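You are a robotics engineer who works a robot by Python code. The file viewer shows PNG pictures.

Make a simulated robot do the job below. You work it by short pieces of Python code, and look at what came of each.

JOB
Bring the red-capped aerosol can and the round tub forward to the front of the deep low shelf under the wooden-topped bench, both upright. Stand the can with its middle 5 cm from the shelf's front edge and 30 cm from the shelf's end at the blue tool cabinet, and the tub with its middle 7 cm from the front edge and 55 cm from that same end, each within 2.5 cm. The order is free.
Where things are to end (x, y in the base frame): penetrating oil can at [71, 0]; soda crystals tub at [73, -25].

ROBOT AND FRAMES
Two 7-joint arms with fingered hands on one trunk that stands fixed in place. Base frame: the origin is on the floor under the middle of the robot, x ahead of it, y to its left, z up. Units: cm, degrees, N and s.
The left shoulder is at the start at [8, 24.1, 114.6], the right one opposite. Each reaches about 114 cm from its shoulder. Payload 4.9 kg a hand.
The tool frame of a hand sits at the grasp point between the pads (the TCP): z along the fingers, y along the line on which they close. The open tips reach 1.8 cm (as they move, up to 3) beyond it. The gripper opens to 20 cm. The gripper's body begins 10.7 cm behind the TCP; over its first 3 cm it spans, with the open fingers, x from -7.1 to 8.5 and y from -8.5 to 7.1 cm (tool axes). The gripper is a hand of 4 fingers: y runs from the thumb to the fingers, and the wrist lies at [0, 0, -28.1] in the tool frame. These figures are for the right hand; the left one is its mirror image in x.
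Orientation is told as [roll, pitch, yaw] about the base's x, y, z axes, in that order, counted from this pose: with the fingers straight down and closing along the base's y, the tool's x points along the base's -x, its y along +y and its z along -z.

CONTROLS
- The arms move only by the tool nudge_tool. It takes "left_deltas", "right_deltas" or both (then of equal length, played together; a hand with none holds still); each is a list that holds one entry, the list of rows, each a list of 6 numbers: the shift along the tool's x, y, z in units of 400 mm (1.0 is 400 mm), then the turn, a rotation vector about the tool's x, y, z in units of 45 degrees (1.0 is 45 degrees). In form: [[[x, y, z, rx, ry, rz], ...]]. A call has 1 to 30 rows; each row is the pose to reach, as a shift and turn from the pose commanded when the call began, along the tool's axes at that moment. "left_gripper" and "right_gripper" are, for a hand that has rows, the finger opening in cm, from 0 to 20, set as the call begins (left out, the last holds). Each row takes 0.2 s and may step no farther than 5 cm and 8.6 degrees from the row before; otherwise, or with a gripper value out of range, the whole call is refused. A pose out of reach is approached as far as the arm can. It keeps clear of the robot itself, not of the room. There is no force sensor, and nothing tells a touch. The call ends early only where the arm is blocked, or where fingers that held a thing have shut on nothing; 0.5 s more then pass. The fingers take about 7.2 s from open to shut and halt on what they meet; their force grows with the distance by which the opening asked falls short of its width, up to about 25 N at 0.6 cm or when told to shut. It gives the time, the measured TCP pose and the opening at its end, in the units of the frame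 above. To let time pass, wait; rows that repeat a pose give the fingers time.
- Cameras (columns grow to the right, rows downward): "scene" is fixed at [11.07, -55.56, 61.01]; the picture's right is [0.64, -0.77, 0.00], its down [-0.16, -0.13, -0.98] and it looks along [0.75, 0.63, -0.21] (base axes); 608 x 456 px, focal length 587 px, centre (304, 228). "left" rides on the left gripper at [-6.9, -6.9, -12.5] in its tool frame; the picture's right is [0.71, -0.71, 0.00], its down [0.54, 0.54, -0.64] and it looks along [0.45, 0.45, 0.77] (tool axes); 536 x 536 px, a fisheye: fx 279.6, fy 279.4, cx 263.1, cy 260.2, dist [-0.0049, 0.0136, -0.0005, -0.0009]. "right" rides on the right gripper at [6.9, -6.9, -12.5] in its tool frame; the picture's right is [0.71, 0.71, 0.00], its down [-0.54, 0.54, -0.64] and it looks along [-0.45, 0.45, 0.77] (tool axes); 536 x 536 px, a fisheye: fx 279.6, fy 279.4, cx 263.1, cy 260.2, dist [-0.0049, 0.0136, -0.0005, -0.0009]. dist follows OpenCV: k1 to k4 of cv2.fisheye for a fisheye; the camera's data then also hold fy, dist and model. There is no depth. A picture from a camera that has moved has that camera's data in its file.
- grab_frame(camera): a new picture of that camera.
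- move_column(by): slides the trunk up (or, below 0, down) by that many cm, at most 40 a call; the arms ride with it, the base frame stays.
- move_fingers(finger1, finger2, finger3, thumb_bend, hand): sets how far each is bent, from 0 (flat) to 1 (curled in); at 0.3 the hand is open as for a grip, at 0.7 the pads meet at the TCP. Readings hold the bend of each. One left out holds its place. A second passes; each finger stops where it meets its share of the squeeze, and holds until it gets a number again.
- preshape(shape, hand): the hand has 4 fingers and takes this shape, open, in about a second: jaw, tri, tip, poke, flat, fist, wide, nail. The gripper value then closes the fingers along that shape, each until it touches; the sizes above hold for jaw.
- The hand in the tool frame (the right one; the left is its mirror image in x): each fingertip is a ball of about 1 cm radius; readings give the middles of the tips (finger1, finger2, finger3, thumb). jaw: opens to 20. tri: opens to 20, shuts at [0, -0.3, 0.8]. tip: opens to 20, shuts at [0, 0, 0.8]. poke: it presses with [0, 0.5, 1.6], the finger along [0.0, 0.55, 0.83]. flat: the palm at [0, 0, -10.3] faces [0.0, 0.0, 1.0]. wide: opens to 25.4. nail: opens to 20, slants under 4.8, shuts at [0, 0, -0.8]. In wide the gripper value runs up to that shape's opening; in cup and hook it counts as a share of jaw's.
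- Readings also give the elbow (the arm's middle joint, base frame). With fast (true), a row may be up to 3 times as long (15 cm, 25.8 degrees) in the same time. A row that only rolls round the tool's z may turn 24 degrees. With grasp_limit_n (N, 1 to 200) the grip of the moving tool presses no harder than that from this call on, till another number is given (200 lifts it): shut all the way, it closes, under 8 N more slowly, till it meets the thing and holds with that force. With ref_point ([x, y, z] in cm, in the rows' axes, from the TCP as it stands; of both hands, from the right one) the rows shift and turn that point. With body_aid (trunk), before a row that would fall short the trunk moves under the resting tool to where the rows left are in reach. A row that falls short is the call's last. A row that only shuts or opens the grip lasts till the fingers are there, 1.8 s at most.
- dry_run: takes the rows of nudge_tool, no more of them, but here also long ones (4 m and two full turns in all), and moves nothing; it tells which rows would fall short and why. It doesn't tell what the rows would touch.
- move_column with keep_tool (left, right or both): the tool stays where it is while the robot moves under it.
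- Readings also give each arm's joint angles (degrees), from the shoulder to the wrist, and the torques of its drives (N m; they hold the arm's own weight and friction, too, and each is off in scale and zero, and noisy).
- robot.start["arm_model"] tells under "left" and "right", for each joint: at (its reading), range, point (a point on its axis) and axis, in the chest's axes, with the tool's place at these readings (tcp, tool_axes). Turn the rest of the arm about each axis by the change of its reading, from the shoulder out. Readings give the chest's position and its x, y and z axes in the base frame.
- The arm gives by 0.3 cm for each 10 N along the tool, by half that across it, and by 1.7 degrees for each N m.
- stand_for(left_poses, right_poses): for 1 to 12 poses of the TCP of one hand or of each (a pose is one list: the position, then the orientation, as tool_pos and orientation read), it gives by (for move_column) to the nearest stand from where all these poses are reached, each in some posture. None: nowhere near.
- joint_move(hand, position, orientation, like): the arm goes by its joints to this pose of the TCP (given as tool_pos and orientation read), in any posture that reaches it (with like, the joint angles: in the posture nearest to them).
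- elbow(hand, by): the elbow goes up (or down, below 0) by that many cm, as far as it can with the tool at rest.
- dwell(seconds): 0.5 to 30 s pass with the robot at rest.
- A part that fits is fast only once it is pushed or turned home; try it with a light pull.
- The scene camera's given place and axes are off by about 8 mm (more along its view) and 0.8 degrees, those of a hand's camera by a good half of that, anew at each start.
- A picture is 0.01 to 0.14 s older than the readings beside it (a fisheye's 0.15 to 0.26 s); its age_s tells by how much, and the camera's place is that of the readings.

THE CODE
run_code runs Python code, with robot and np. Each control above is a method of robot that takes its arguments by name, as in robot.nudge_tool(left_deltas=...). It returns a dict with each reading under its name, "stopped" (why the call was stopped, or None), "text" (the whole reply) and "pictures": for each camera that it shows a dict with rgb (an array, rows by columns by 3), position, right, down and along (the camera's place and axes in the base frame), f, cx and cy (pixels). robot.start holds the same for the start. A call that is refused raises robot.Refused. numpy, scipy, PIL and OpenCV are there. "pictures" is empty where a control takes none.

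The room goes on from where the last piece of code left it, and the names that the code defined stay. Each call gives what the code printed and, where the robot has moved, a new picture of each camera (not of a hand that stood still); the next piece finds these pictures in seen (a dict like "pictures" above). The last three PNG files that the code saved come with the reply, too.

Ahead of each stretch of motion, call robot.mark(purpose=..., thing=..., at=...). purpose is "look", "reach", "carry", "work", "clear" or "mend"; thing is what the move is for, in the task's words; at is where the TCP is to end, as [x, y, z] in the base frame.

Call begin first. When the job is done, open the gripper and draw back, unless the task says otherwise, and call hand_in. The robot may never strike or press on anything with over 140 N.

Request:
begin()

```text
The code runs in /workdir/runs/start0.
time_s: 0.0
left_tool_pos: [47.37, 15.22, 52.03]
left_orientation: [0.0, 0.1, 0.1]
left_grip_width: 20.0
left_shape: jaw
left_bend: [0.3, 0.3, 0.3, 0.3]
left_fingertips: [[-11.03, -0.02, 0.85], [-0.04, 10.94, 0.77], [10.99, 0.04, 0.83], [-0.03, -10.99, 0.79]]
left_joint angles: [-2.1, -5.3, -10.1, 115.9, -1.0, -110.6, 101.7]
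left_joint torques: [-0.39, 12.09, 0.35, 13.67, 0.17, 0.11, -0.03]
left_elbow: [8.07, 23.5, 69.83]
right_tool_pos: [51.69, -27.7, 55.83]
right_orientation: [0.0, -0.3, 0.0]
right_grip_width: 19.97
right_shape: jaw
right_bend: [0.3, 0.3, 0.3, 0.3]
right_fingertips: [[10.83, 0.0, 0.8], [0.02, 10.93, 0.78], [-10.87, 0.06, 0.81], [-0.02, -11.05, 0.8]]
right_joint angles: [9.8, 0.5, -5.1, 115.1, 0.1, -115.2, -94.7]
right_joint torques: [1.34, 15.64, 0.85, 11.47, -0.15, -0.04, -0.13]
right_elbow: [12.4, -24.39, 69.85]
trunk travel left (down, up): [-16.3, 67.7]
chest position: [0.21, -0.03, 114.52]
chest axes: [[1.0, 0.0, -0.0025], [0.0, 1.0, 0.0003], [0.0025, -0.0003, 1.0]]
at 0 s; pictures: scene, right, left
```

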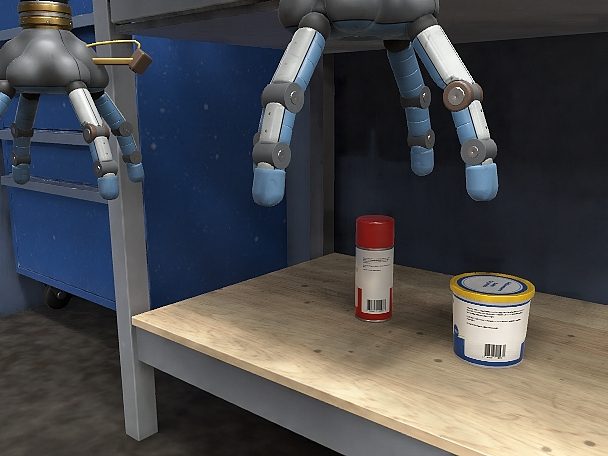

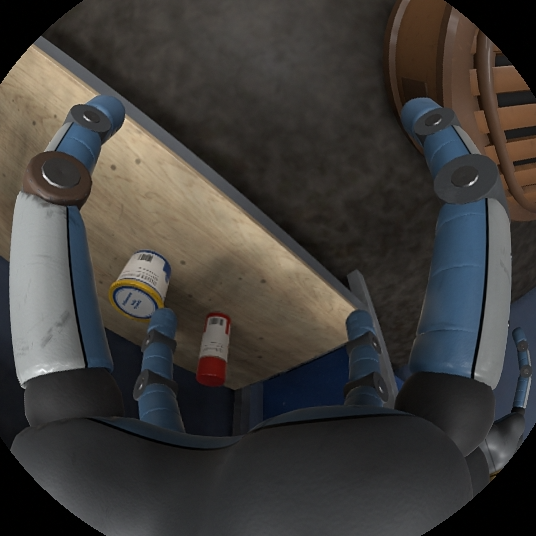

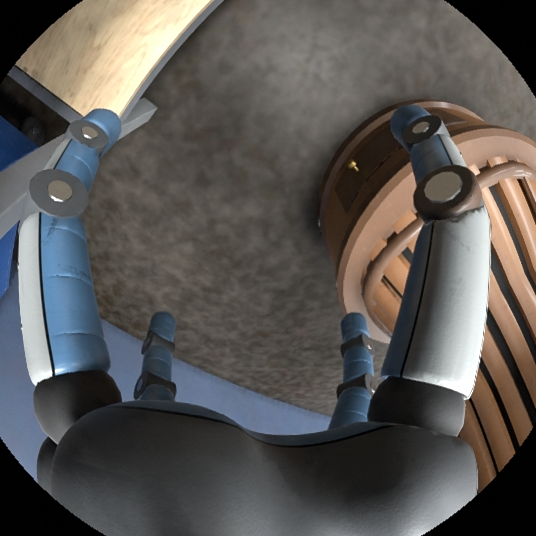

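```python
import numpy as np, cv2, json
from PIL import Image
np.set_printoptions(precision=3, suppress=True, linewidth=150)
S=robot.start
for k,v in S.items():
    if k=='pictures':
        for c,p in v.items():
            print(c,{a:b for a,b in p.items() if a!='rgb'})
    elif k!='text': print(k,v)
for c,p in S['pictures'].items():
    im=Image.fromarray(p['rgb']); im.resize((im.width*2,im.height*2),Image.LANCZOS).save(f'{c}0.png')
print([m for m in dir(robot) if not m.startswith('_')])
```

```text
stopped None
time_s 0.0
left_tool_pos [47.37, 15.22, 52.03]
left_orientation [0.0, 0.1, 0.1]
left_grip_width 20.0
left_shape jaw
left_bend [0.3, 0.3, 0.3, 0.3]
left_fingertips [[-11.03, -0.02, 0.85], [-0.04, 10.94, 0.77], [10.99, 0.04, 0.83], [-0.03, -10.99, 0.79]]
left_joint angles [-2.1, -5.3, -10.1, 115.9, -1.0, -110.6, 101.7]
left_joint torques [-0.39, 12.09, 0.35, 13.67, 0.17, 0.11, -0.03]
left_elbow [8.07, 23.5, 69.83]
right_tool_pos [51.69, -27.7, 55.83]
right_orientation [0.0, -0.3, 0.0]
right_grip_width 19.97
right_shape jaw
right_bend [0.3, 0.3, 0.3, 0.3]
right_fingertips [[10.83, 0.0, 0.8], [0.02, 10.93, 0.78], [-10.87, 0.06, 0.81], [-0.02, -11.05, 0.8]]
right_joint angles [9.8, 0.5, -5.1, 115.1, 0.1, -115.2, -94.7]
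right_joint torques [1.34, 15.64, 0.85, 11.47, -0.15, -0.04, -0.13]
right_elbow [12.4, -24.39, 69.85]
trunk travel left (down, up) [-16.3, 67.7]
chest position [0.21, -0.03, 114.52]
chest axes [[1.0, 0.0, -0.0025], [0.0, 1.0, 0.0003], [0.0025, -0.0003, 1.0]]
scene {'position': array([ 11.07, -55.56,  61.01]), 'right': array([ 0.644, -0.765,  0.   ]), 'down': array([-0.157, -0.132, -0.979]), 'along': array([ 0.749,  0.63 , -0.205]), 'f': 587.0, 'cx': 304.0, 'cy': 228.0, 'age_s': 0.05}
right {'position': array([ 44.68, -34.68,  68.26]), 'right': array([-0.707,  0.708, -0.005]), 'down': array([0.537, 0.542, 0.646]), 'along': array([ 0.46 ,  0.454, -0.763]), 'f': 279.6, 'cx': 263.1, 'cy': 260.2, 'fy': 279.4, 'dist': array([-0.005,  0.014, -0.001, -0.001]), 'model': 'fisheye', 'age_s': 0.2}
left {'position': array([54.42,  8.21, 64.7 ]), 'right': array([-0.707, -0.707,  0.001]), 'down': array([-0.541,  0.542,  0.643]), 'along': array([-0.455,  0.454, -0.766]), 'f': 279.6, 'cx': 263.1, 'cy': 260.2, 'fy': 279.4, 'dist': array([-0.005,  0.014, -0.001, -0.001]), 'model': 'fisheye', 'age_s': 0.181}
arm_model {'left': {'at': [-2.05, -5.28, -10.06, 115.92, -1.0, -110.64, 101.71], 'range': [[-107.0, 107.0], [-66.0, 124.0], [-147.0, 147.0], [2.0, 147.0], [-164.0, 164.0], [-115.0, 115.0], [-172.0, 172.0]], 'point': [[7.69, 24.13, 11.06], [7.72, 24.13, 0.03], [6.52, 24.17, -13.34], [7.75, 23.39, -44.88], [21.26, 20.52, -44.04], [46.94, 15.19, -34.04], [46.97, 15.18, -41.04]], 'axis': [[-0.0025, 0.0003, 1.0], [-0.0358, -0.9994, 0.0002], [0.0895, -0.003, 0.996], [-0.2092, -0.9778, 0.0159], [-0.9149, 0.1899, -0.3562], [-0.2031, -0.9792, -0.0005], [-0.0041, 0.0004, 1.0]], 'slides': [False, False, False, False, False, False, False], 'tcp': [47.06, 15.18, -62.11], 'tool_axes': [[-1.0, 0.0001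, -0.0041], [0.0001, 1.0, -0.0004], [0.0041, -0.0004, -1.0]]}, 'right': {'at': [9.79, 0.51, -5.1, 115.12, 0.06, -115.21, -94.66], 'range': [[-107.0, 107.0], [-66.0, 124.0], [-147.0, 147.0], [2.0, 147.0], [-164.0, 164.0], [-115.0, 115.0], [-172.0, 172.0]], 'point': [[7.69, -24.05, 11.07], [7.72, -24.06, 0.04], [7.87, -24.08, -13.37], [12.34, -24.48, -44.63], [25.99, -25.6, -42.61], [51.19, -27.65, -30.41], [51.26, -27.66, -37.41]], 'axis': [[0.0025, -0.0003, -1.0], [-0.1701, -0.9854, -0.0001], [0.0112, -0.0018, -0.9999], [-0.0818, -0.9966, 0.0009], [0.8976, -0.0733, 0.4348], [-0.0813, -0.9967, -0.0001], [0.0098, -0.0007, -1.0]], 'slides': [False, False, False, False, False, False, False], 'tcp': [51.46, -27.67, -58.48], 'tool_axes': [[-1.0, 0.0001, -0.0098], [0.0001, 1.0, -0.0007], [0.0098, -0.0007, -1.0]]}}
['Refused', 'start']
at 0 s; pictures: scene0.png, right0.png, left0.png
```

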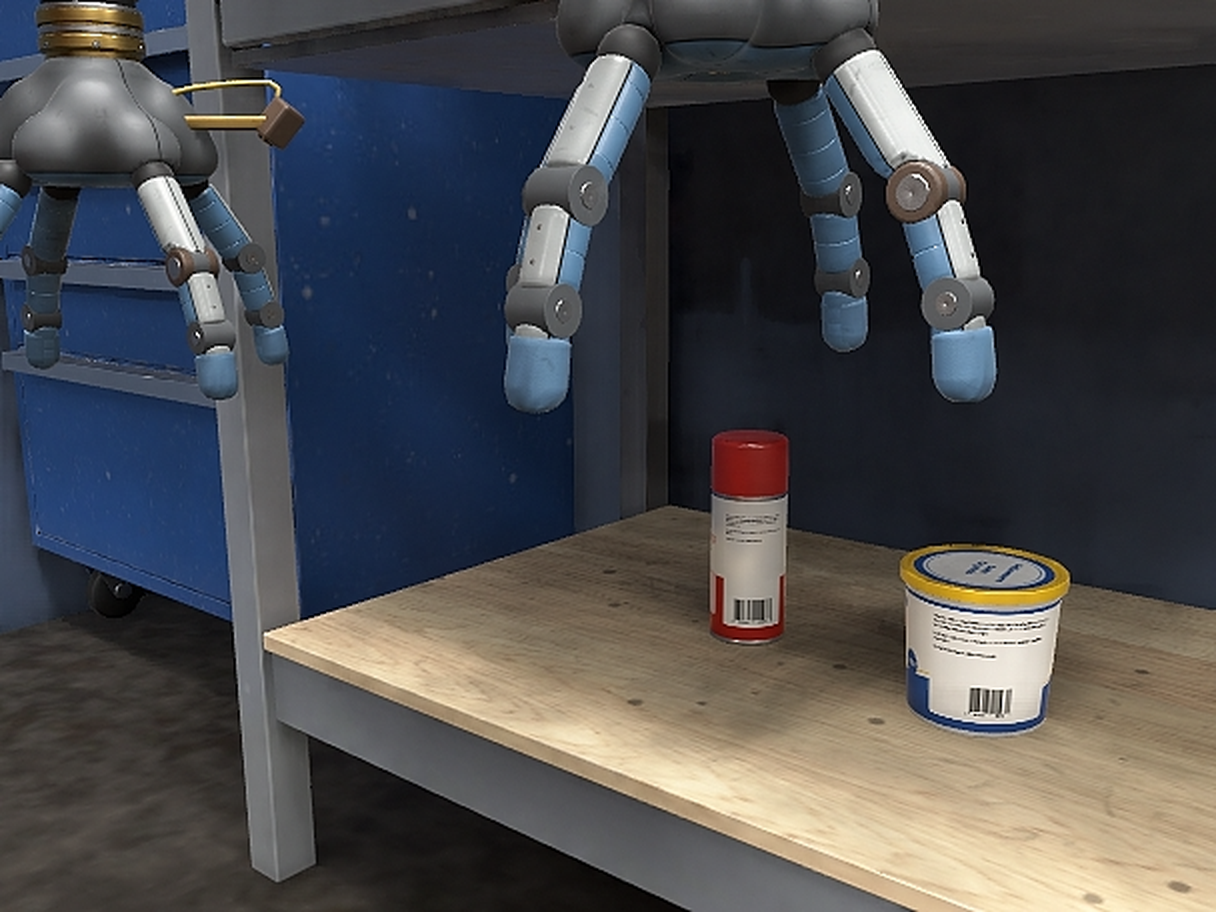

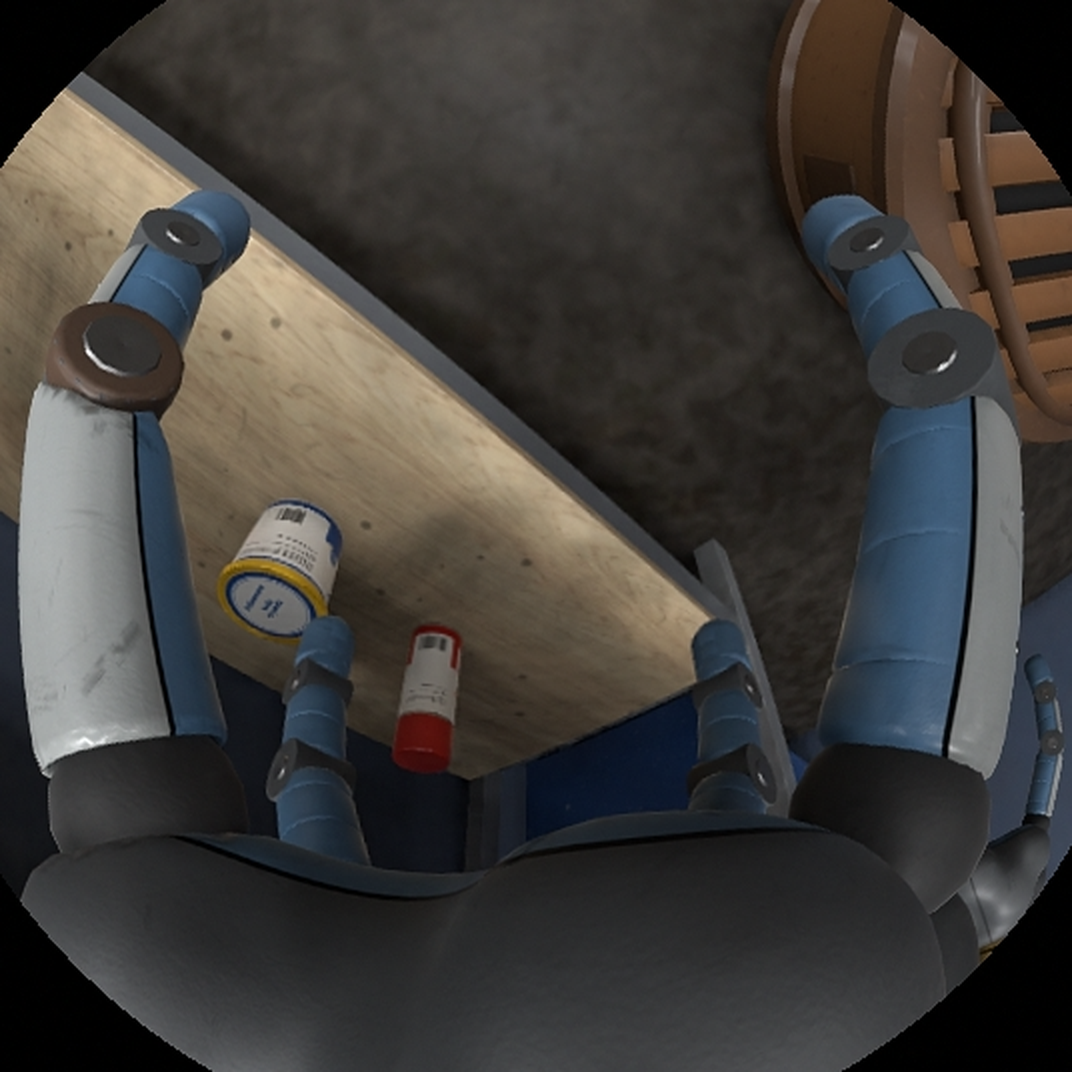

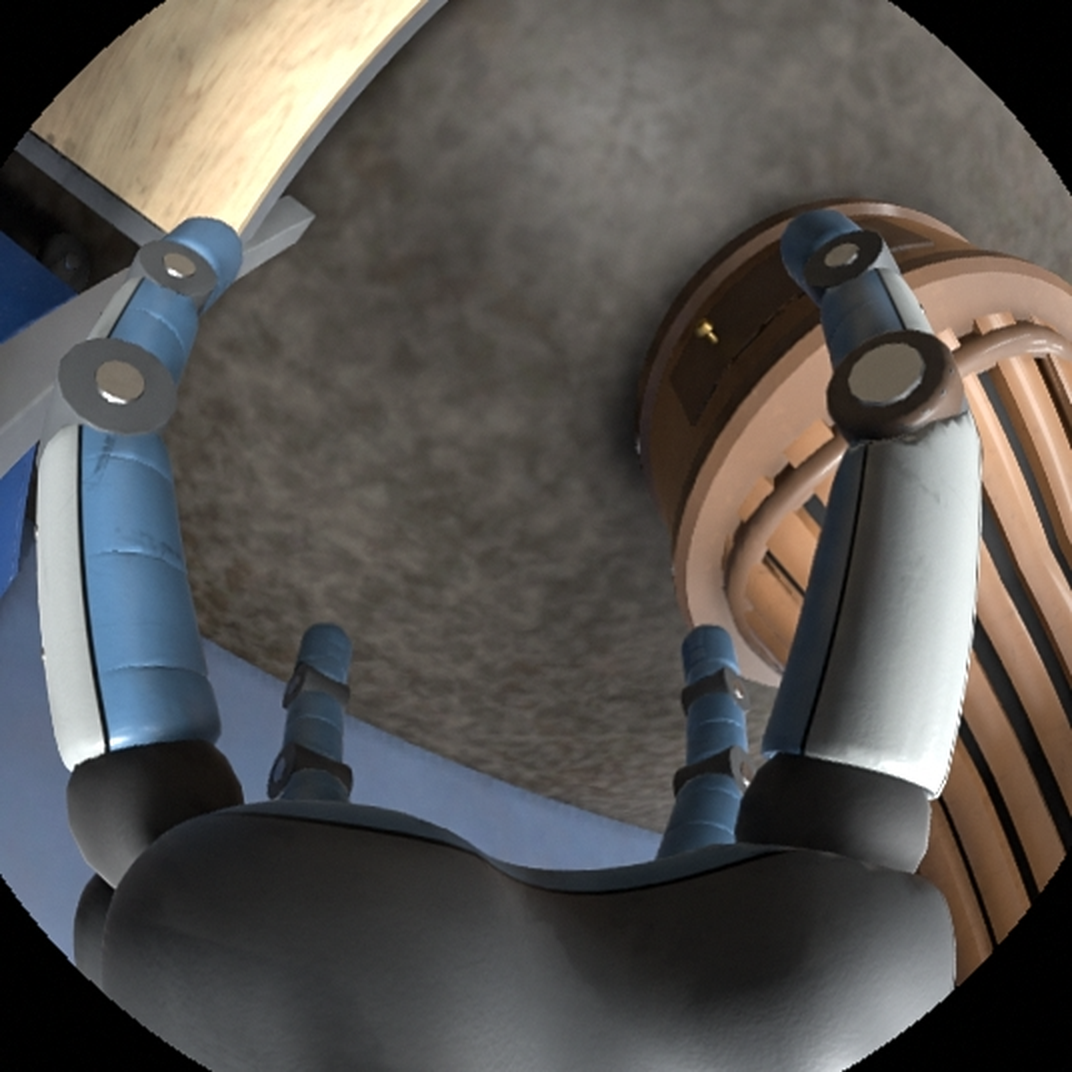

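```python
from scipy.spatial.transform import Rotation as Rot
from scipy.optimize import least_squares
from PIL import ImageDraw
def camR(p): return np.stack([p['right'],p['down'],p['along']],1).astype(float)
def ray(p,u,v):
    if p.get('model')=='fisheye':
        K=np.array([[p['f'],0,p['cx']],[0,p['fy'],p['cy']],[0,0,1.]])
        x=(u-p['cx'])/p['f']; y=(v-p['cy'])/p['fy']; td=np.hypot(x,y); t=td; k=p['dist']
        for _ in range(20):
            t=td/(1+k[0]*t**2+k[1]*t**4+k[2]*t**6+k[3]*t**8)
        d=np.array([x/td*np.sin(t),y/td*np.sin(t),np.cos(t)])
    else:
        d=np.array([(u-p['cx'])/p['f'],(v-p['cy'])/p['f'],1.])
    d=camR(p)@d
    return np.array(p['position'],float),d/np.linalg.norm(d)
def proj(p,X):
    X=np.atleast_2d(np.array(X,float)); c=(X-np.array(p['position']))@camR(p)
    if p.get('model')=='fisheye':
        r=np.hypot(c[:,0],c[:,1]); t=np.arctan2(r,c[:,2]); k=p['dist']
        td=t*(1+k[0]*t**2+k[1]*t**4+k[2]*t**6+k[3]*t**8)
        return np.stack([p['cx']+p['f']*td*c[:,0]/r,p['cy']+p['fy']*td*c[:,1]/r],1)
    return np.stack([p['cx']+p['f']*c[:,0]/c[:,2],p['cy']+p['f']*c[:,1]/c[:,2]],1)
def tri(*rs):
    A=np.zeros((3,3));b=np.zeros(3)
    for o,d in rs:
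        M=np.eye(3)-np.outer(d,d);A+=M;b+=M@o
    X=np.linalg.solve(A,b)
    return X,[round(float(np.linalg.norm(np.cross(X-o,d))),2) for o,d in rs]
def onz(r,z): o,d=r; return o+d*(z-o[2])/d[2]
def onx(r,x): o,d=r; return o+d*(x-o[0])/d[0]
def crop(p,box,s,name,pts=None,step=10):
    im=Image.fromarray(p['rgb']).crop(box); im=im.resize((im.width*s,im.height*s),Image.BICUBIC)
    dr=ImageDraw.Draw(im)
    for u in range((box[0]+step-1)//step*step,box[2],step):
        x=(u-box[0]+.5)*s; dr.line([x,0,x,6],fill='lime'); dr.text((x+2,6),str(u),fill='lime')
    for v in range((box[1]+step-1)//step*step,box[3],step):
        y=(v-box[1]+.5)*s; dr.line([0,y,6,y],fill='lime'); dr.text((8,y-5),str(v),fill='lime')
    if pts is not None:
        for u,v in pts:
            x=(u-box[0]+.5)*s;y=(v-box[1]+.5)*s; dr.ellipse([x-1,y-1,x+1,y+1],fill='lime')
    im.save(name)
P0=S['pictures']
crop(P0['scene'],(330,200,550,380),5,'a.png')
crop(P0['right'],(90,230,290,410),5,'b.png')
sc,rc,lc=P0['scene'],P0['right'],P0['left']
h=lambda u,v:((u-.5)/2,(v-.5)/2)
for n,a,b in [('knot1',(877,721),(366,524)),('knot2',(634,702),(526,562)),('knot3',(1180,886),(226,334)),('knot4',(1123,898),(275,322)),('backcorner',(667,506),(470,779)),('cantop',(750,437),(421,757)),('tubtop',(985,568),(270,601)),('knot5',(609,571),(519,713))]:
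    print(n,tri(ray(sc,*h(*a)),ray(rc,*h(*b))))
print('legfoot',tri(ray(sc,*h(278,882)),ray(rc,*h(714,539)),ray(lc,*h(315,215))))
```

```text
knot1 (array([ 82.074, -20.676,  25.957]), [0.21, 0.21])
knot2 (array([74.599, -4.871, 25.352]), [0.25, 0.25])
knot3 (array([ 73.39 , -42.724,  26.181]), [0.18, 0.18])
knot4 (array([ 70.048, -40.196,  25.909]), [0.51, 0.51])
backcorner (array([123.805,  29.348,  25.098]), [0.42, 0.42])
cantop (array([90.539, -4.19 , 42.918]), [0.36, 0.36])
tubtop (array([ 86.839, -25.755,  37.073]), [0.2, 0.2])
knot5 (array([98.203, 17.291, 25.274]), [0.35, 0.35])
legfoot (array([65.992, 30.876,  0.466]), [0.33, 0.13, 0.22])
at 0 s; pictures: a.png, b.png
```

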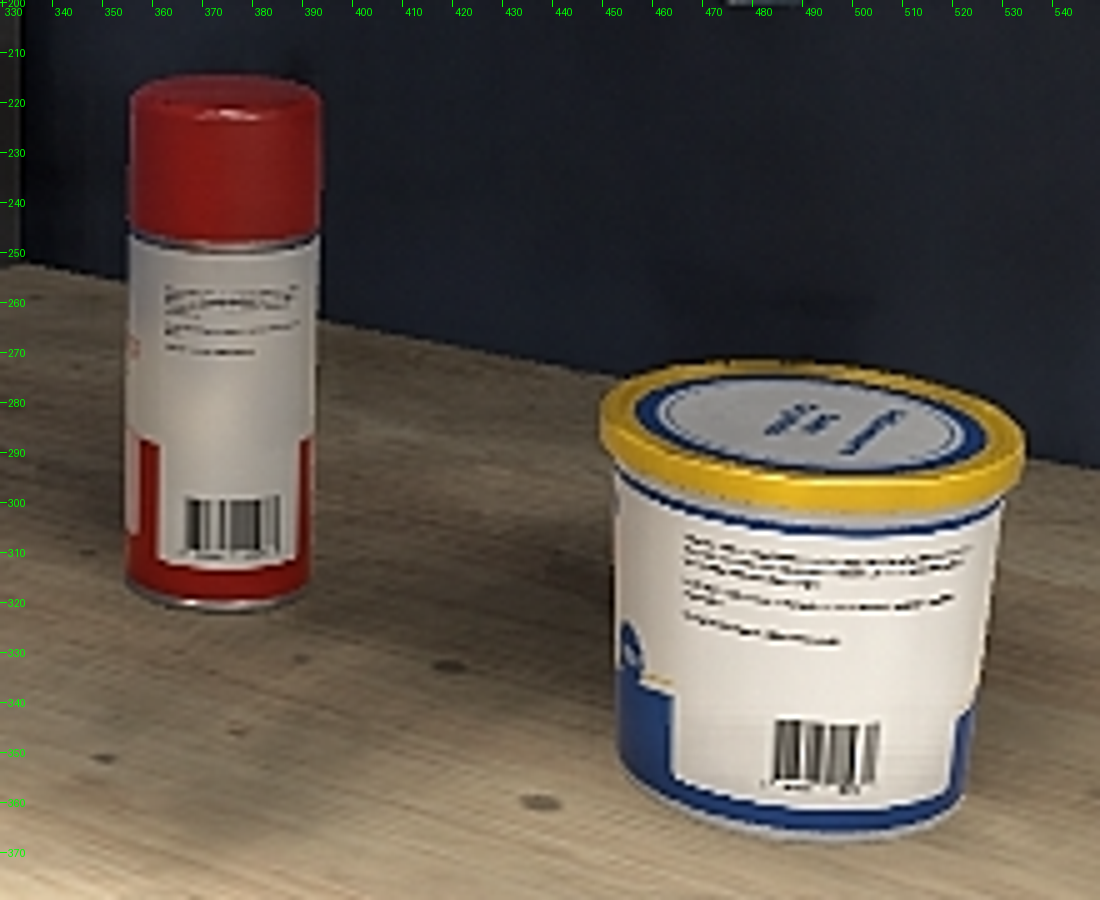

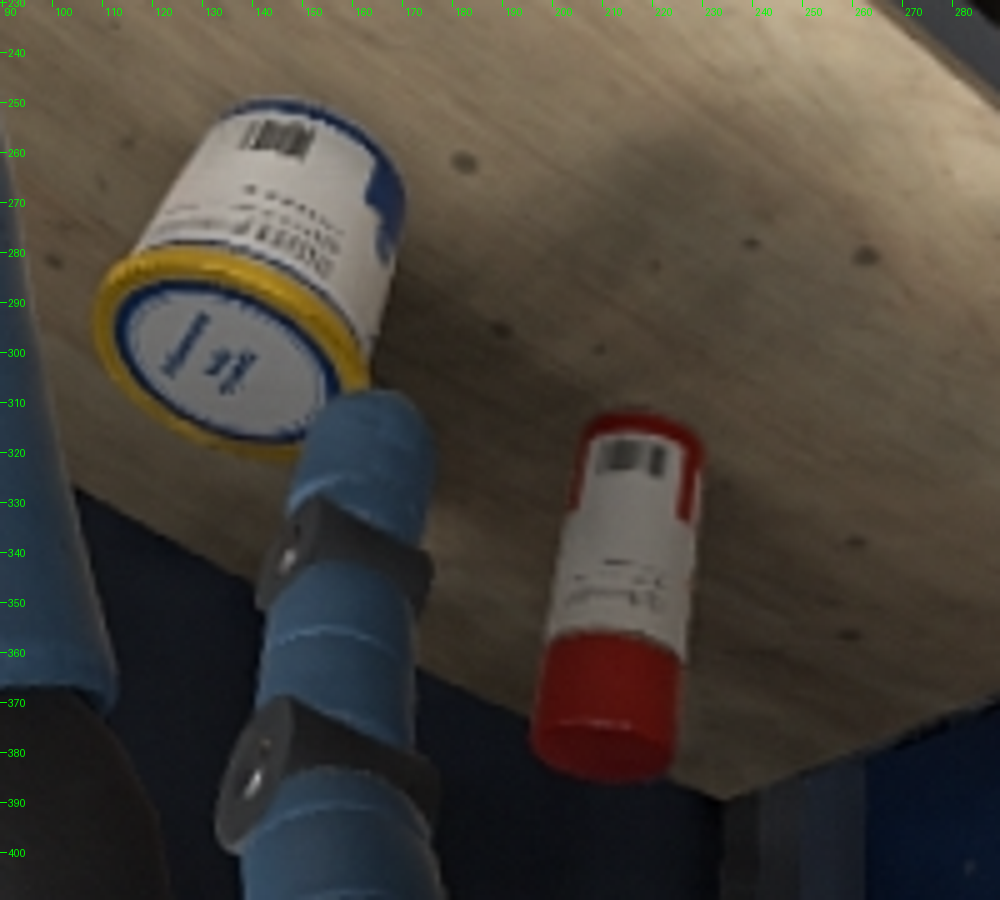

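```python
crop(sc,(80,0,380,110),4,'a.png')
im=np.clip((sc['rgb']/255.)**0.55*255,0,255).astype(np.uint8); q=dict(sc);q['rgb']=im
crop(q,(0,0,608,200),2,'b.png',step=20)
for n,a in [('corner',(265,633)),('edge',(940,899)),('edge2',(600,766))]:
    print(n,onz(ray(sc,*h(*a)),25.5),onx(ray(sc,*h(*a)),66))
for a in [(228,45),(245,68)]: print(a,onx(ray(sc,*h(*a)),66),onx(ray(sc,*h(*a)),68))
for a in [(667,105),(1215,62)]: print(a,onx(ray(sc,*h(*a)),124))
for a in [(70,90),(400,345),(700,610)]: print('r',onz(ray(rc,*h(*a)),25.5))
for a in [(424,0),(240,228),(32,130),(165,232)]: print('l',onz(ray(lc,*h(*a)),25.5))
```

```text
corner [65.125 28.47  25.5  ] [66.    29.83  24.925]
edge [ 64.947 -33.027  25.5  ] [ 66.    -32.586  24.806]
edge2 [64.91 -9.51 25.5 ] [66.    -8.578 24.781]
(228, 45) [66.    29.794 73.716] [68.    32.901 74.179]
(245, 68) [66.    27.658 71.833] [68.    30.688 72.227]
(667, 105) [124.     30.627  72.964]
(1215, 62) [124.    -27.725  73.304]
r [ 64.182 -69.223  25.5  ]
r [ 64.423 -30.065  25.5  ]
r [65.573 15.599 25.5  ]
l [65.639  5.998 25.5  ]
l [65.651 26.494 25.5  ]
l [88.175 30.515 25.5  ]
l [71.084 30.584 25.5  ]
at 0 s; pictures: a.png, b.png
```

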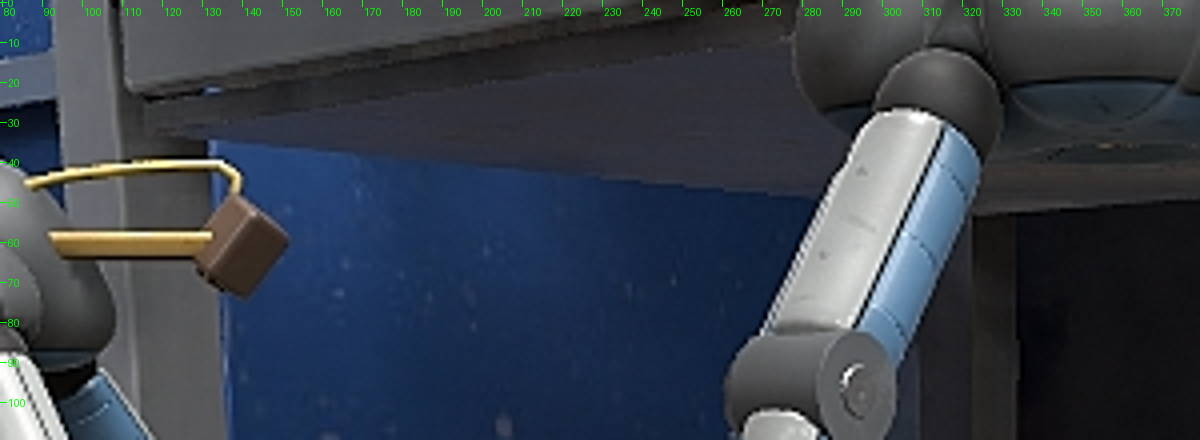

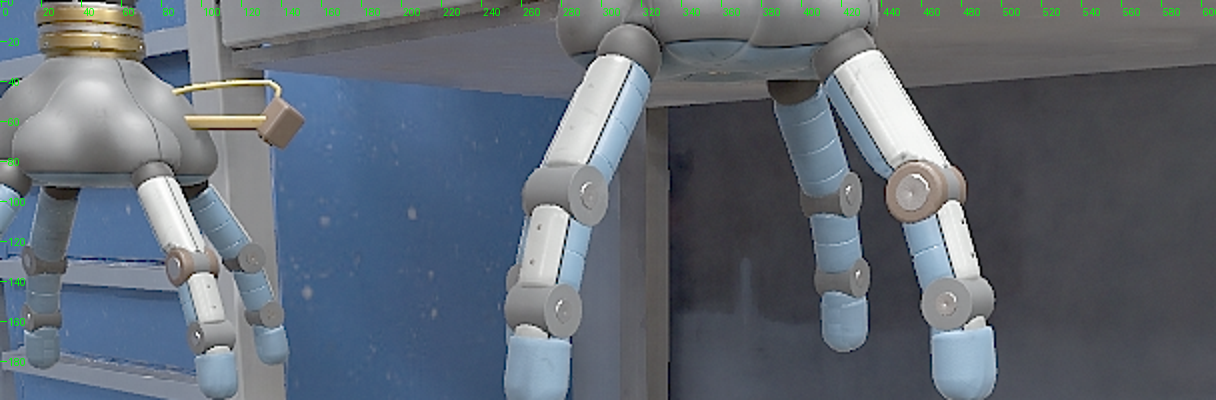

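```python
R0=np.diag([-1.,1,-1])
def ori2R(o): return Rot.from_euler('xyz',o,degrees=True).as_matrix()@R0
def R2ori(R): return Rot.from_matrix(R@R0.T).as_euler('xyz',degrees=True)
def pose(r,hand): return np.array(r[hand+'_tool_pos'],float),ori2R(r[hand+'_orientation'])
def fix(p,c):
    q=dict(p);R=camR(p);U,_,Vt=np.linalg.svd(R);R=U@Vt
    q['position']=np.array(p['position'])+R@c[:3]
    R=R@Rot.from_rotvec(np.radians(c[3:6])).as_matrix()
    q['right'],q['down'],q['along']=R.T
    return q
pL,RL=pose(S,'left');pR,RR=pose(S,'right')
# caps: (cam, hand, radial dir tool, side dir tool, joint idx, px2)
X_,Y_=np.array([1.,0,0]),np.array([0,1.,0])
caps=[('scene','right',X_,-Y_,0,(588,193)),('scene','right',X_,-Y_,1,(562,307)),('scene','right',-Y_,X_,0,(912,190)),('scene','right',-Y_,X_,1,(945,301)),
('scene','right',-X_,-Y_,0,(848,192)),('scene','right',-X_,-Y_,1,(859,277)),
('scene','left',-Y_,X_,0,(178,267)),('scene','left',-Y_,X_,1,(201,337)),('scene','left',-X_,-Y_,0,(252,257)),('scene','left',-X_,-Y_,1,(274,316)),
('right','right',-Y_,X_,0,(122,345)),('right','right',-Y_,X_,1,(182,233)),('right','right',X_,-Y_,0,(930,352)),('right','right',X_,-Y_,1,(868,239)),
('right','right',-X_,-Y_,0,(283,770)),('right','right',-X_,-Y_,1,(296,680)),('right','right',Y_,X_,0,(763,776)),('right','right',Y_,X_,1,(751,686)),
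('left','left',-X_,-Y_,0,(119,381)),('left','left',-X_,-Y_,1,(178,264)),('left','left',-Y_,-X_,0,(886,375)),('left','left',-Y_,-X_,1,(842,255)),
('left','left',Y_,-X_,0,(283,775)),('left','left',Y_,-X_,1,(296,686)),('left','left',X_,-Y_,0,(746,772)),('left','left',X_,-Y_,1,(738,689))]
knots=[((877,721),(366,524)),((634,702),(526,562)),((1180,886),(226,334)),((1123,898),(275,322)),((609,571),(519,713)),((839,666),(380,591)),((701,703),(480,557))]
edges=[('scene',(940,899),0,66),('scene',(600,766),0,66),('scene',(265,633),0,66),('scene',(265,633),1,30),('scene',(667,506),1,30),('right',(470,779),1,30),('left',(32,130),1,30),('left',(165,232),1,30)]
def res(x,verbose=False):
    C={'scene':fix(sc,x[0:6]),'right':fix(rc,x[6:12]),'left':fix(lc,x[12:18])}
    J=x[18:24].reshape(2,3);zs=x[24];K=x[25:25+2*len(knots)].reshape(-1,2);lf=x[-2:]
    r=[]
    for c,hd,a,s,j,px in caps:
        p,R=(pL,RL) if hd=='left' else (pR,RR)
        X=p+R@(a*J[j,0]+s*J[j,2]+np.array([0,0,J[j,1]]))
        r+=list((proj(C[c],X)[0]-h(*px))/1.2)
    for k,(a,b) in zip(K,knots):
        r+=list((proj(C['scene'],[*k,zs])[0]-h(*a))/.6)+list((proj(C['right'],[*k,zs])[0]-h(*b))/.6)
    for c,px,ax,v in edges: r.append((onz(ray(C[c],*h(*px)),zs)[ax]-v)/.6)
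    for c,px in [('scene',(278,882)),('right',(714,539)),('left',(315,215))]: r+=list((proj(C[c],[*lf,0])[0]-h(*px))/1.)
    if verbose: print(np.array(r))
    r+=list(x[0:3]/.7)+list(x[3:6]/.6)+list(x[6:9]/.4)+list(x[9:12]/.4)+list(x[12:15]/.4)+list(x[15:18]/.4)
    return np.array(r)
x0=np.r_[np.zeros(18),9.8,-5,1.2,10.8,-1.5,1.2,25.3,np.concatenate([onz(ray(sc,*h(*a)),25.3)[:2] for a,b in knots]),66,30.5]
o=least_squares(res,x0,loss='soft_l1');x=o.x;res(x,True)
print(x[:18].reshape(3,6),x[18:24],'zs',x[24],x[-2:])
CAL={'scene':x[0:6],'right':x[6:12],'left':x[12:18]};ZS=x[24]
scf,rcf,lcf=[fix(P0[c],CAL[c]) for c in ('scene','right','left')]
print('cantop',tri(ray(scf,374.5,218.5),ray(rcf,210,378.5)))
print('tubtop',tri(ray(scf,491.5,284),ray(rcf,135,301)))
for a in [(228,45),(245,68)]: print(a,onx(ray(scf,*h(*a)),66),onx(ray(scf,*h(*a)),68))
for a in [(667,105),(1215,62)]: print(a,onx(ray(scf,*h(*a)),124))
```

```text
[  0.308  -0.455  -0.262   0.473   0.293  -0.308   0.268   0.355   0.097   0.053  -0.361  -0.509   0.087  -0.037  -0.936   0.493   0.173   0.16
  -0.275  -0.627  -0.486   0.285   0.916   0.052  -0.276   0.232   0.901  -0.18   -0.257  -0.982  -0.005   0.314  -0.314  -0.914   0.217   0.097
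   0.637   0.491  -0.474   0.167   1.104  -0.489  -0.681   0.183  -0.198  -1.508  -0.511   0.447   0.194   0.624  -0.13   -0.525  -0.311   0.153
  -0.517   0.053   0.371  -0.117   0.585  -0.015   0.149  -0.003   0.302   0.078  -0.633   0.102 -12.45   -0.181   0.129   0.436   0.166   0.432
   0.098   0.209   0.128   0.197   0.302  -0.194   0.471  -0.091  -0.768  -0.657  -0.006   0.509  -0.154   0.061   0.913   1.04   -0.098  -0.211
  -0.392  -0.347   0.027   0.129]
[[ 0.263  0.057 -1.337 -0.16  -0.011  0.31 ]
 [ 0.124  0.254  0.21   0.223 -0.042 -0.588]
 [ 0.458 -0.136 -0.134  0.088  0.08   0.081]] [ 9.338 -5.962  1.038 10.774 -1.974  0.946] zs 24.399528020245647 [65.698 30.594]
cantop (array([91.962, -3.278, 42.184]), [0.01, 0.01])
tubtop (array([ 89.524, -24.993,  35.564]), [0.08, 0.08])
(228, 45) [66.    29.731 73.98 ] [68.    32.828 74.438]
(245, 68) [66.    27.592 72.071] [68.    30.612 72.459]
(667, 105) [124.     29.971  72.82 ]
(1215, 62) [124.    -28.728  73.035]
at 0 s; pictures: none, as the robot has not moved
```

```python
knots.pop(3)
x0=np.r_[np.zeros(18),9.8,-5,1.2,10.8,-1.5,1.2,25.3,np.concatenate([onz(ray(sc,*h(*a)),25.3)[:2] for a,b in knots]),66,30.5]
o=least_squares(res,x0,loss='soft_l1');x=o.x
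print(x[:18].reshape(3,6),x[18:24],'zs',x[24],x[-2:])
CAL={'scene':x[0:6],'right':x[6:12],'left':x[12:18]};ZS=x[24]
scf,rcf,lcf=[fix(P0[c],CAL[c]) for c in ('scene','right','left')]
print('cantop',tri(ray(scf,374.5,218.5),ray(rcf,210,378.5)))
print('tubtop',tri(ray(scf,491.5,284),ray(rcf,135,301)))
Rz=lambda a:Rot.from_euler('z',a,degrees=True).as_matrix()
Ry=lambda a:Rot.from_euler('y',a,degrees=True).as_matrix()
def Rt(yaw,th,roll): return Rz(yaw)@Ry(-(90-th))@Rz(roll)@R0
def pl(p,R): return [float(v) for v in p]+[float(v) for v in R2ori(R)]
for th in (5,10,15):
    r=robot.stand_for(left_poses=[pl([90.3,-2.7,34.5],Rt(-18,th,45)),pl([69.3,.6,34.5],Rt(-18,th,45))]); print(th,r['text'])
for th in (60,65,70,75):
    r=robot.stand_for(right_poses=[pl([89,-25,32.5],Rt(0,th,-45)),pl([72.5,-25,32.5],Rt(0,th,-45))]); print(th,r['text'])
```

```text
[[ 0.294  0.065 -1.322 -0.145 -0.042  0.284]
 [ 0.112  0.254  0.23   0.205  0.007 -0.544]
 [ 0.461 -0.131 -0.117  0.085  0.066  0.074]] [ 9.324 -5.961  1.037 10.76  -1.977  0.942] zs 24.445411538896757 [65.7   30.624]
cantop (array([91.866, -3.313, 42.226]), [0.0, 0.0])
tubtop (array([ 89.423, -24.994,  35.616]), [0.09, 0.09])
5 by: None
10 by: None
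15 by: None
60 by: None
65 by: None
70 by: None
75 by: None
at 0 s; pictures: scene
```

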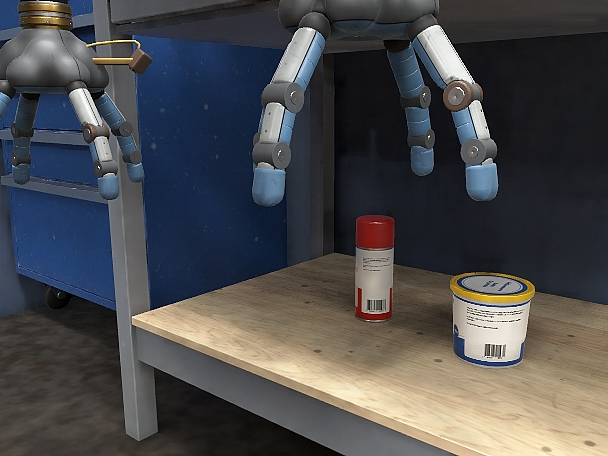

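```python
AM=S['arm_model']
def fk(hand,q,chest=(0.21,-0.03,98.3)):
    m=AM[hand];R=np.eye(3);t=np.zeros(3);pts=[]
    for i in range(7):
        a=np.array(m['axis'][i]);a/=np.linalg.norm(a);p=np.array(m['point'][i])
        pts.append(R@p+t)
        Ri=Rot.from_rotvec(a*np.radians(q[i]-m['at'][i])).as_matrix()
        t=R@(p-Ri@p)+t;R=R@Ri
    c=np.array(chest)
    return R@np.array(m['tcp'])+t+c,R@np.array(m['tool_axes']).T,np.array(pts)+c
def ik(hand,p,R,q0,chest=(0.21,-0.03,98.3)):
    rg=np.array(AM[hand]['range']);q0=np.clip(q0,rg[:,0]+.01,rg[:,1]-.01)
    def f(q):
        a,B,_=fk(hand,q,chest)
        return np.r_[a-p,Rot.from_matrix(B@R.T).as_rotvec()*30,(q-q0)*0.003]
    o=least_squares(f,q0,bounds=(rg[:,0],rg[:,1]));return o.x,np.linalg.norm(o.fun[:6])
print(fk('left',S['left_joint angles'],S['chest position'])[:2])
for th in (5,15,25,35,45):
    for p in ([90.3,-2.7,34.5],[69.3,.6,34.5]):
        R=Rt(-18,th,45);q,e=ik('left',np.array(p),R,np.array([-18,20,0,60,0,-10,135.]))
        print('L',th,p,q.round(),round(e,2),fk('left',q)[2][3].round(),robot.stand_for(left_poses=[pl(p,R)])['text'])
for th in (30,45,55,65,75):
    for p in ([89,-25,32],[72.5,-25,32]):
        R=Rt(0,th,-45);q,e=ik('right',np.array(p),R,np.array([0,20,0,60,0,-50,-45.]))
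        print('R',th,p,q.round(),round(e,2),fk('right',q)[2][3].round(),robot.stand_for(right_poses=[pl(p,R)])['text'])
```

```text
(array([47.247, 15.082, 52.383]), array([[-1.   ,  0.002,  0.004],
       [ 0.002,  1.   , -0.001],
       [-0.004, -0.001, -1.   ]]))
L 5 [90.3, -2.7, 34.5] [-18.  28.   0.  32.   0.  24. 135.] 0.0 [31. 16. 61.] by: None
L 5 [69.3, 0.6, 34.5] [-11.  -6. -11.  78.  15.  13. 119.] 0.0 [ 7. 23. 53.] by: -10.0
L 15 [90.3, -2.7, 34.5] [-18.  24.   0.  47.   0.   4. 135.] 0.0 [29. 17. 59.] by: None
L 15 [69.3, 0.6, 34.5] [  7.  -8. -25.  86. -14.  -4. 146.] 0.01 [ 6. 22. 54.] by: -10.0
L 25 [90.3, -2.7, 34.5] [-18.  23.   0.  54.  -0. -13. 135.] 0.0 [29. 17. 59.] by: None
L 25 [69.3, 0.6, 34.5] [-17.  -6.  -5.  92. -11. -21. 147.] 0.0 [ 7. 24. 53.] by: -10.0
L 35 [90.3, -2.7, 34.5] [-18.  26.   0.  57.  -0. -28. 135.] 0.0 [30. 17. 60.] by: None
L 35 [69.3, 0.6, 34.5] [-20.  -4.  -3.  95.  -6. -37. 142.] 0.0 [ 9. 23. 53.] by: -10.0
L 45 [90.3, -2.7, 34.5] [-18.  30.   0.  56.  -0. -41. 135.] 0.0 [33. 16. 62.] by: None
L 45 [69.3, 0.6, 34.5] [-20.   0.  -2.  96.  -4. -52. 140.] 0.0 [12. 22. 54.] by: -10.0
R 30 [89, -25, 32] [  1.  16.  -1.  64.   2. -21. -47.] 0.0 [ 25. -24.  57.] by: -10.0
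R 30 [72.5, -25, 32] [  0.  -6.   1.  91.   2. -25. -48.] 0.0 [  7. -24.  53.] by: -10.0
R 45 [89, -25, 32] [  1.  21.   0.  65.   1. -42. -46.] 0.0 [ 28. -24.  58.] by: -10.0
R 45 [72.5, -25, 32] [  1.  -1.   1.  94.   1. -48. -47.] 0.0 [ 11. -24.  54.] by: -10.0
R 55 [89, -25, 32] [  1.  27.   0.  62.   1. -53. -46.] 0.0 [ 32. -24.  60.] by: -10.0
R 55 [72.5, -25, 32] [  1.   4.   0.  93.   1. -62. -46.] 0.0 [ 15. -24.  54.] by: -10.0
R 65 [89, -25, 32] [  1.  33.   0.  54.   0. -63. -46.] 0.0 [ 36. -24.  63.] by: None
R 65 [72.5, -25, 32] [  1.   9.   0.  90.   0. -74. -46.] 0.0 [ 19. -24.  55.] by: -10.0
R 75 [89, -25, 32] [  1.  42.   0.  40.   0. -68. -46.] 0.0 [ 41. -24.  68.] by: None
R 75 [72.5, -25, 32] [  1.  15.   0.  84.   0. -85. -46.] 0.0 [ 24. -24.  56.] by: -10.0
at 0 s; pictures: scene
```

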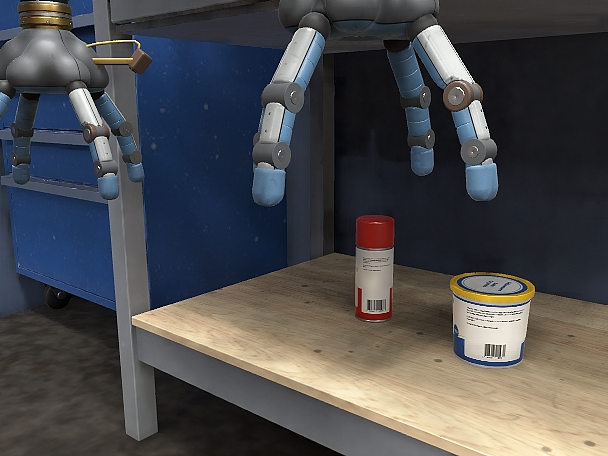

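```python
robot.mark(purpose="reach",thing="red-capped aerosol can",at=[47.4,15.2,36.0])
r=robot.move_column(by=-16)
print(r['text']);last=r
```

```text
time_s: 2.5
left_tool_pos: [47.26, 15.13, 36.2]
left_orientation: [0.0, 0.1, 0.1]
left_grip_width: 20.0
left_shape: jaw
left_bend: [0.3, 0.3, 0.3, 0.3]
left_fingertips: [[-11.03, -0.02, 0.85], [-0.04, 10.94, 0.77], [10.99, 0.04, 0.83], [-0.03, -10.99, 0.79]]
left_joint angles: [-2.7, -5.2, -9.5, 115.9, -0.9, -110.7, 101.8]
left_joint torques: [-0.37, 12.35, -0.03, 13.3, 0.22, 0.06, -0.04]
left_elbow: [8.05, 23.35, 53.74]
right_tool_pos: [51.8, -27.75, 39.77]
right_orientation: [0.0, -0.2, 0.0]
right_grip_width: 19.97
right_shape: jaw
right_bend: [0.3, 0.3, 0.3, 0.3]
right_fingertips: [[10.83, 0.0, 0.8], [0.02, 10.93, 0.78], [-10.87, 0.06, 0.81], [-0.02, -11.05, 0.8]]
right_joint angles: [7.0, 0.6, -2.3, 115.1, 0.0, -115.3, -94.7]
right_joint torques: [1.52, 16.0, 0.7, 11.65, -0.18, -0.01, -0.12]
right_elbow: [12.75, -24.54, 53.87]
trunk travel left (down, up): [-0.3, 83.7]
chest position: [0.27, 0.1, 98.49]
chest axes: [[1.0, 0.0, -0.0024], [0.0, 1.0, 0.0003], [0.0024, -0.0003, 1.0]]
at 3 s; pictures: scene, right, left
```

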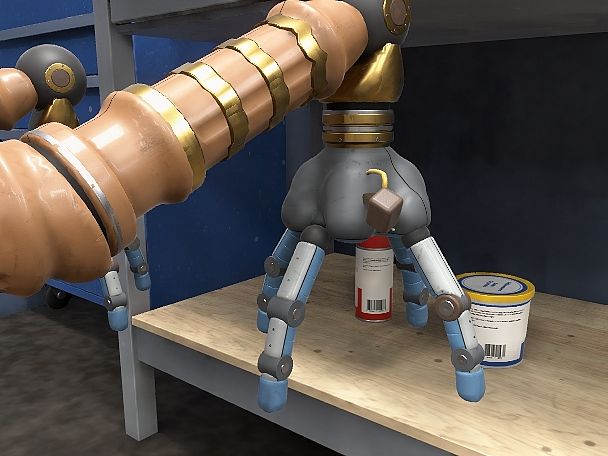

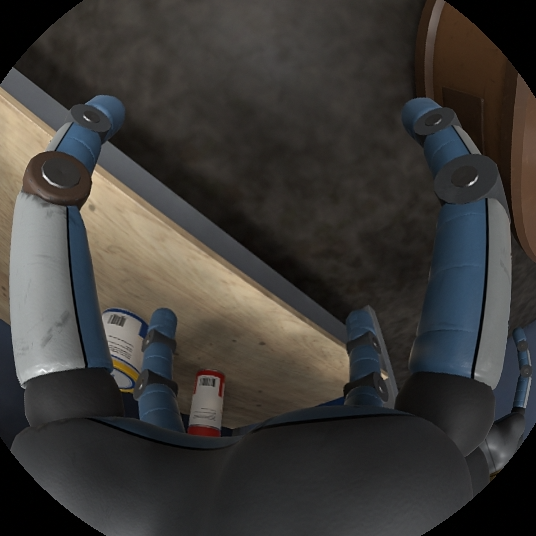

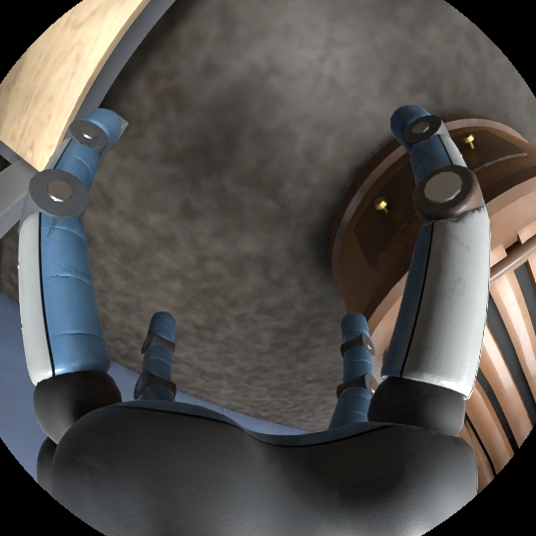

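```python
P1=dict(seen)
s1,r1,l1=[fix(P1[c],CAL[c]) for c in ('scene','right','left')]
def circ(c,z,r,n=40): a=np.linspace(0,2*np.pi,n,endpoint=False); return np.stack([c[0]+r*np.cos(a),c[1]+r*np.sin(a),z+0*a],1)
can=np.array([91.9,-3.3]);tub=np.array([89.4,-25.0])
def model(): return np.vstack([circ(can,ZS,3.2,24),circ(can,ZS+17.7,3.2,24),circ(tub,ZS,5.0),circ(tub,ZS+11.2,5.9),[[66,y,ZS] for y in np.arange(-60,30.1,2)],[[x_,30,ZS] for x_ in np.arange(66,124,2)]])
crop(r1,(0,60,400,450),3,'a.png',proj(r1,model()),20)
crop(l1,(0,0,200,200),4,'b.png',proj(l1,model()),20)
crop(scf,(110,190,560,456),3,'c.png',proj(scf,model()),20)
from scipy.interpolate import PchipInterpolator
def path(keys,ds=3.0,da=6.0,ease=True):
    # keys: rows [x,y,z,yaw,th,roll]
    K=np.array(keys,float)
    d=[max(np.linalg.norm(b[:3]-a[:3])/ds,np.degrees(Rot.from_matrix(Rt(*b[3:])@Rt(*a[3:]).T).magnitude())/da) for a,b in zip(K,K[1:])]
    t=np.r_[0,np.cumsum(d)];f=PchipInterpolator(t,K)
    n=max(1,int(np.ceil(t[-1])));u=np.arange(1,n+1)/n
    if ease: u=0.6*u+0.4*(3*u**2-2*u**3)
    return [(k[:3],Rt(*k[3:])) for k in f(u*t[-1])]
def rows(p0,Rc,ps):
    return [[[float(v) for v in np.r_[Rc.T@(p-p0)/40,np.degrees(Rot.from_matrix(Rc.T@R).as_rotvec())/45]] for p,R in ps]]
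def steps(p0,Rc,ps):
    a=[(p0,Rc)]+ps
    return len(ps),max(np.linalg.norm(b[0]-c[0]) for b,c in zip(a,a[1:])),max(np.degrees(Rot.from_matrix(b[1]@c[1].T).magnitude()) for b,c in zip(a,a[1:]))
def handpts(p,R):
    L=[]
    for a in (X_,-X_,Y_,-Y_):
        for rr,z in ((11,.8),(10.8,-2),(9.3,-6),(5.5,-11)): L.append(a*rr+[0,0,z])
    return p+np.array(L)@R.T
p0,Rc=pose(last,'left')
keys=[[*p0,0,90,0],[62,9.5,38.5,-9,52,22],[78,1.2,35.5,-18,10,45]]
ps=path(keys,3,6);print(steps(p0,Rc,ps))
q=np.array(last['left_joint angles'])
for p,R in ps:
    q,e=ik('left',p,R,q);H=handpts(p,R);print(p.round(1),q.round(),'wrist',(p-28.1*R[:,2]).round(1),'minz',H[:,2].min().round(1),'miny',H[:,1].min().round(1))
ps2=ps+path([keys[-1],[90.3,-2.8,34.5,-18,10,45]],4)+path([[90.3,-2.8,34.5,-18,10,45],[87,-2.3,37,-18,10,45],[69.3,.6,34.5,-20,10,45]],4)
print(robot.dry_run(left_deltas=rows(p0,Rc,ps2))['text'])
```

```text
(15, np.float64(2.691586914583405), np.float64(6.923280028168632))
[48.7 14.6 36.6] [  -3.   -5.  -10.  117.   -2. -108.  104.] wrist [46.9 14.7 64.7] minz 35.1 miny 3.6
[50.5 14.  37.1] [  -3.   -6.  -10.  117.   -3. -104.  106.] wrist [46.5 14.2 64.9] minz 34.7 miny 3.1
[52.5 13.3 37.5] [ -4.  -6. -11. 118.  -4. -99. 108.] wrist [46.  13.7 64.9] minz 34.2 miny 2.4
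[54.7 12.5 37.9] [ -4.  -7. -11. 117.  -5. -92. 110.] wrist [45.5 13.3 64.5] minz 33.6 miny 1.6
[57.  11.6 38.2] [ -4.  -7. -12. 117.  -5. -85. 113.] wrist [45.2 12.9 63.7] minz 33.0 miny 0.7
[59.4 10.6 38.4] [ -4.  -8. -12. 116.  -6. -77. 116.] wrist [44.9 12.5 62.5] minz 32.3 miny -0.2
[61.8  9.6 38.5] [ -4.  -8. -12. 114.  -6. -68. 119.] wrist [44.9 12.2 60.8] minz 31.6 miny -1.1
[64.3  8.5 38.4] [ -4.  -8. -13. 111.  -6. -59. 122.] wrist [45.1 12.  58.7] minz 31.0 miny -2.0
[66.7  7.3 38.3] [ -4.  -8. -13. 107.  -6. -49. 125.] wrist [45.5 11.7 56.2] minz 30.3 miny -2.9
[69.   6.2 37.9] [ -3.  -7. -13. 102.  -6. -40. 127.] wrist [46.2 11.4 53.5] minz 29.8 miny -3.8
[71.2  5.  37.5] [ -3.  -6. -14.  97.  -6. -30. 130.] wrist [47.2 11.2 50.7] minz 29.2 miny -4.6
[73.3  3.9 37. ] [ -3.  -4. -14.  91.  -6. -20. 133.] wrist [48.2 10.8 47.8] minz 28.8 miny -5.3
[75.1  2.9 36.5] [ -3.  -2. -15.  85.  -7. -12. 138.] wrist [49.4 10.5 45. ] minz 28.4 miny -5.9
[76.7  2.  36. ] [ -6.   1. -12.  79. -16.  -4. 150.] wrist [50.6 10.1 42.5] minz 28.0 miny -6.4
[78.   1.2 35.5] [-21.   3.   4.  73.  -1.   3. 136.] wrist [51.7  9.8 40.4] minz 27.7 miny -6.9
every row is in reach
left fingertips at the last pose, as now bent (base frame): [[73.9, 7.2, 42.1], [71.4, 8.1, 26.8], [66.1, -6.5, 26.8], [68.6, -7.5, 42.1]]
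at 3 s; pictures: scene, a.png, b.png, c.png
```

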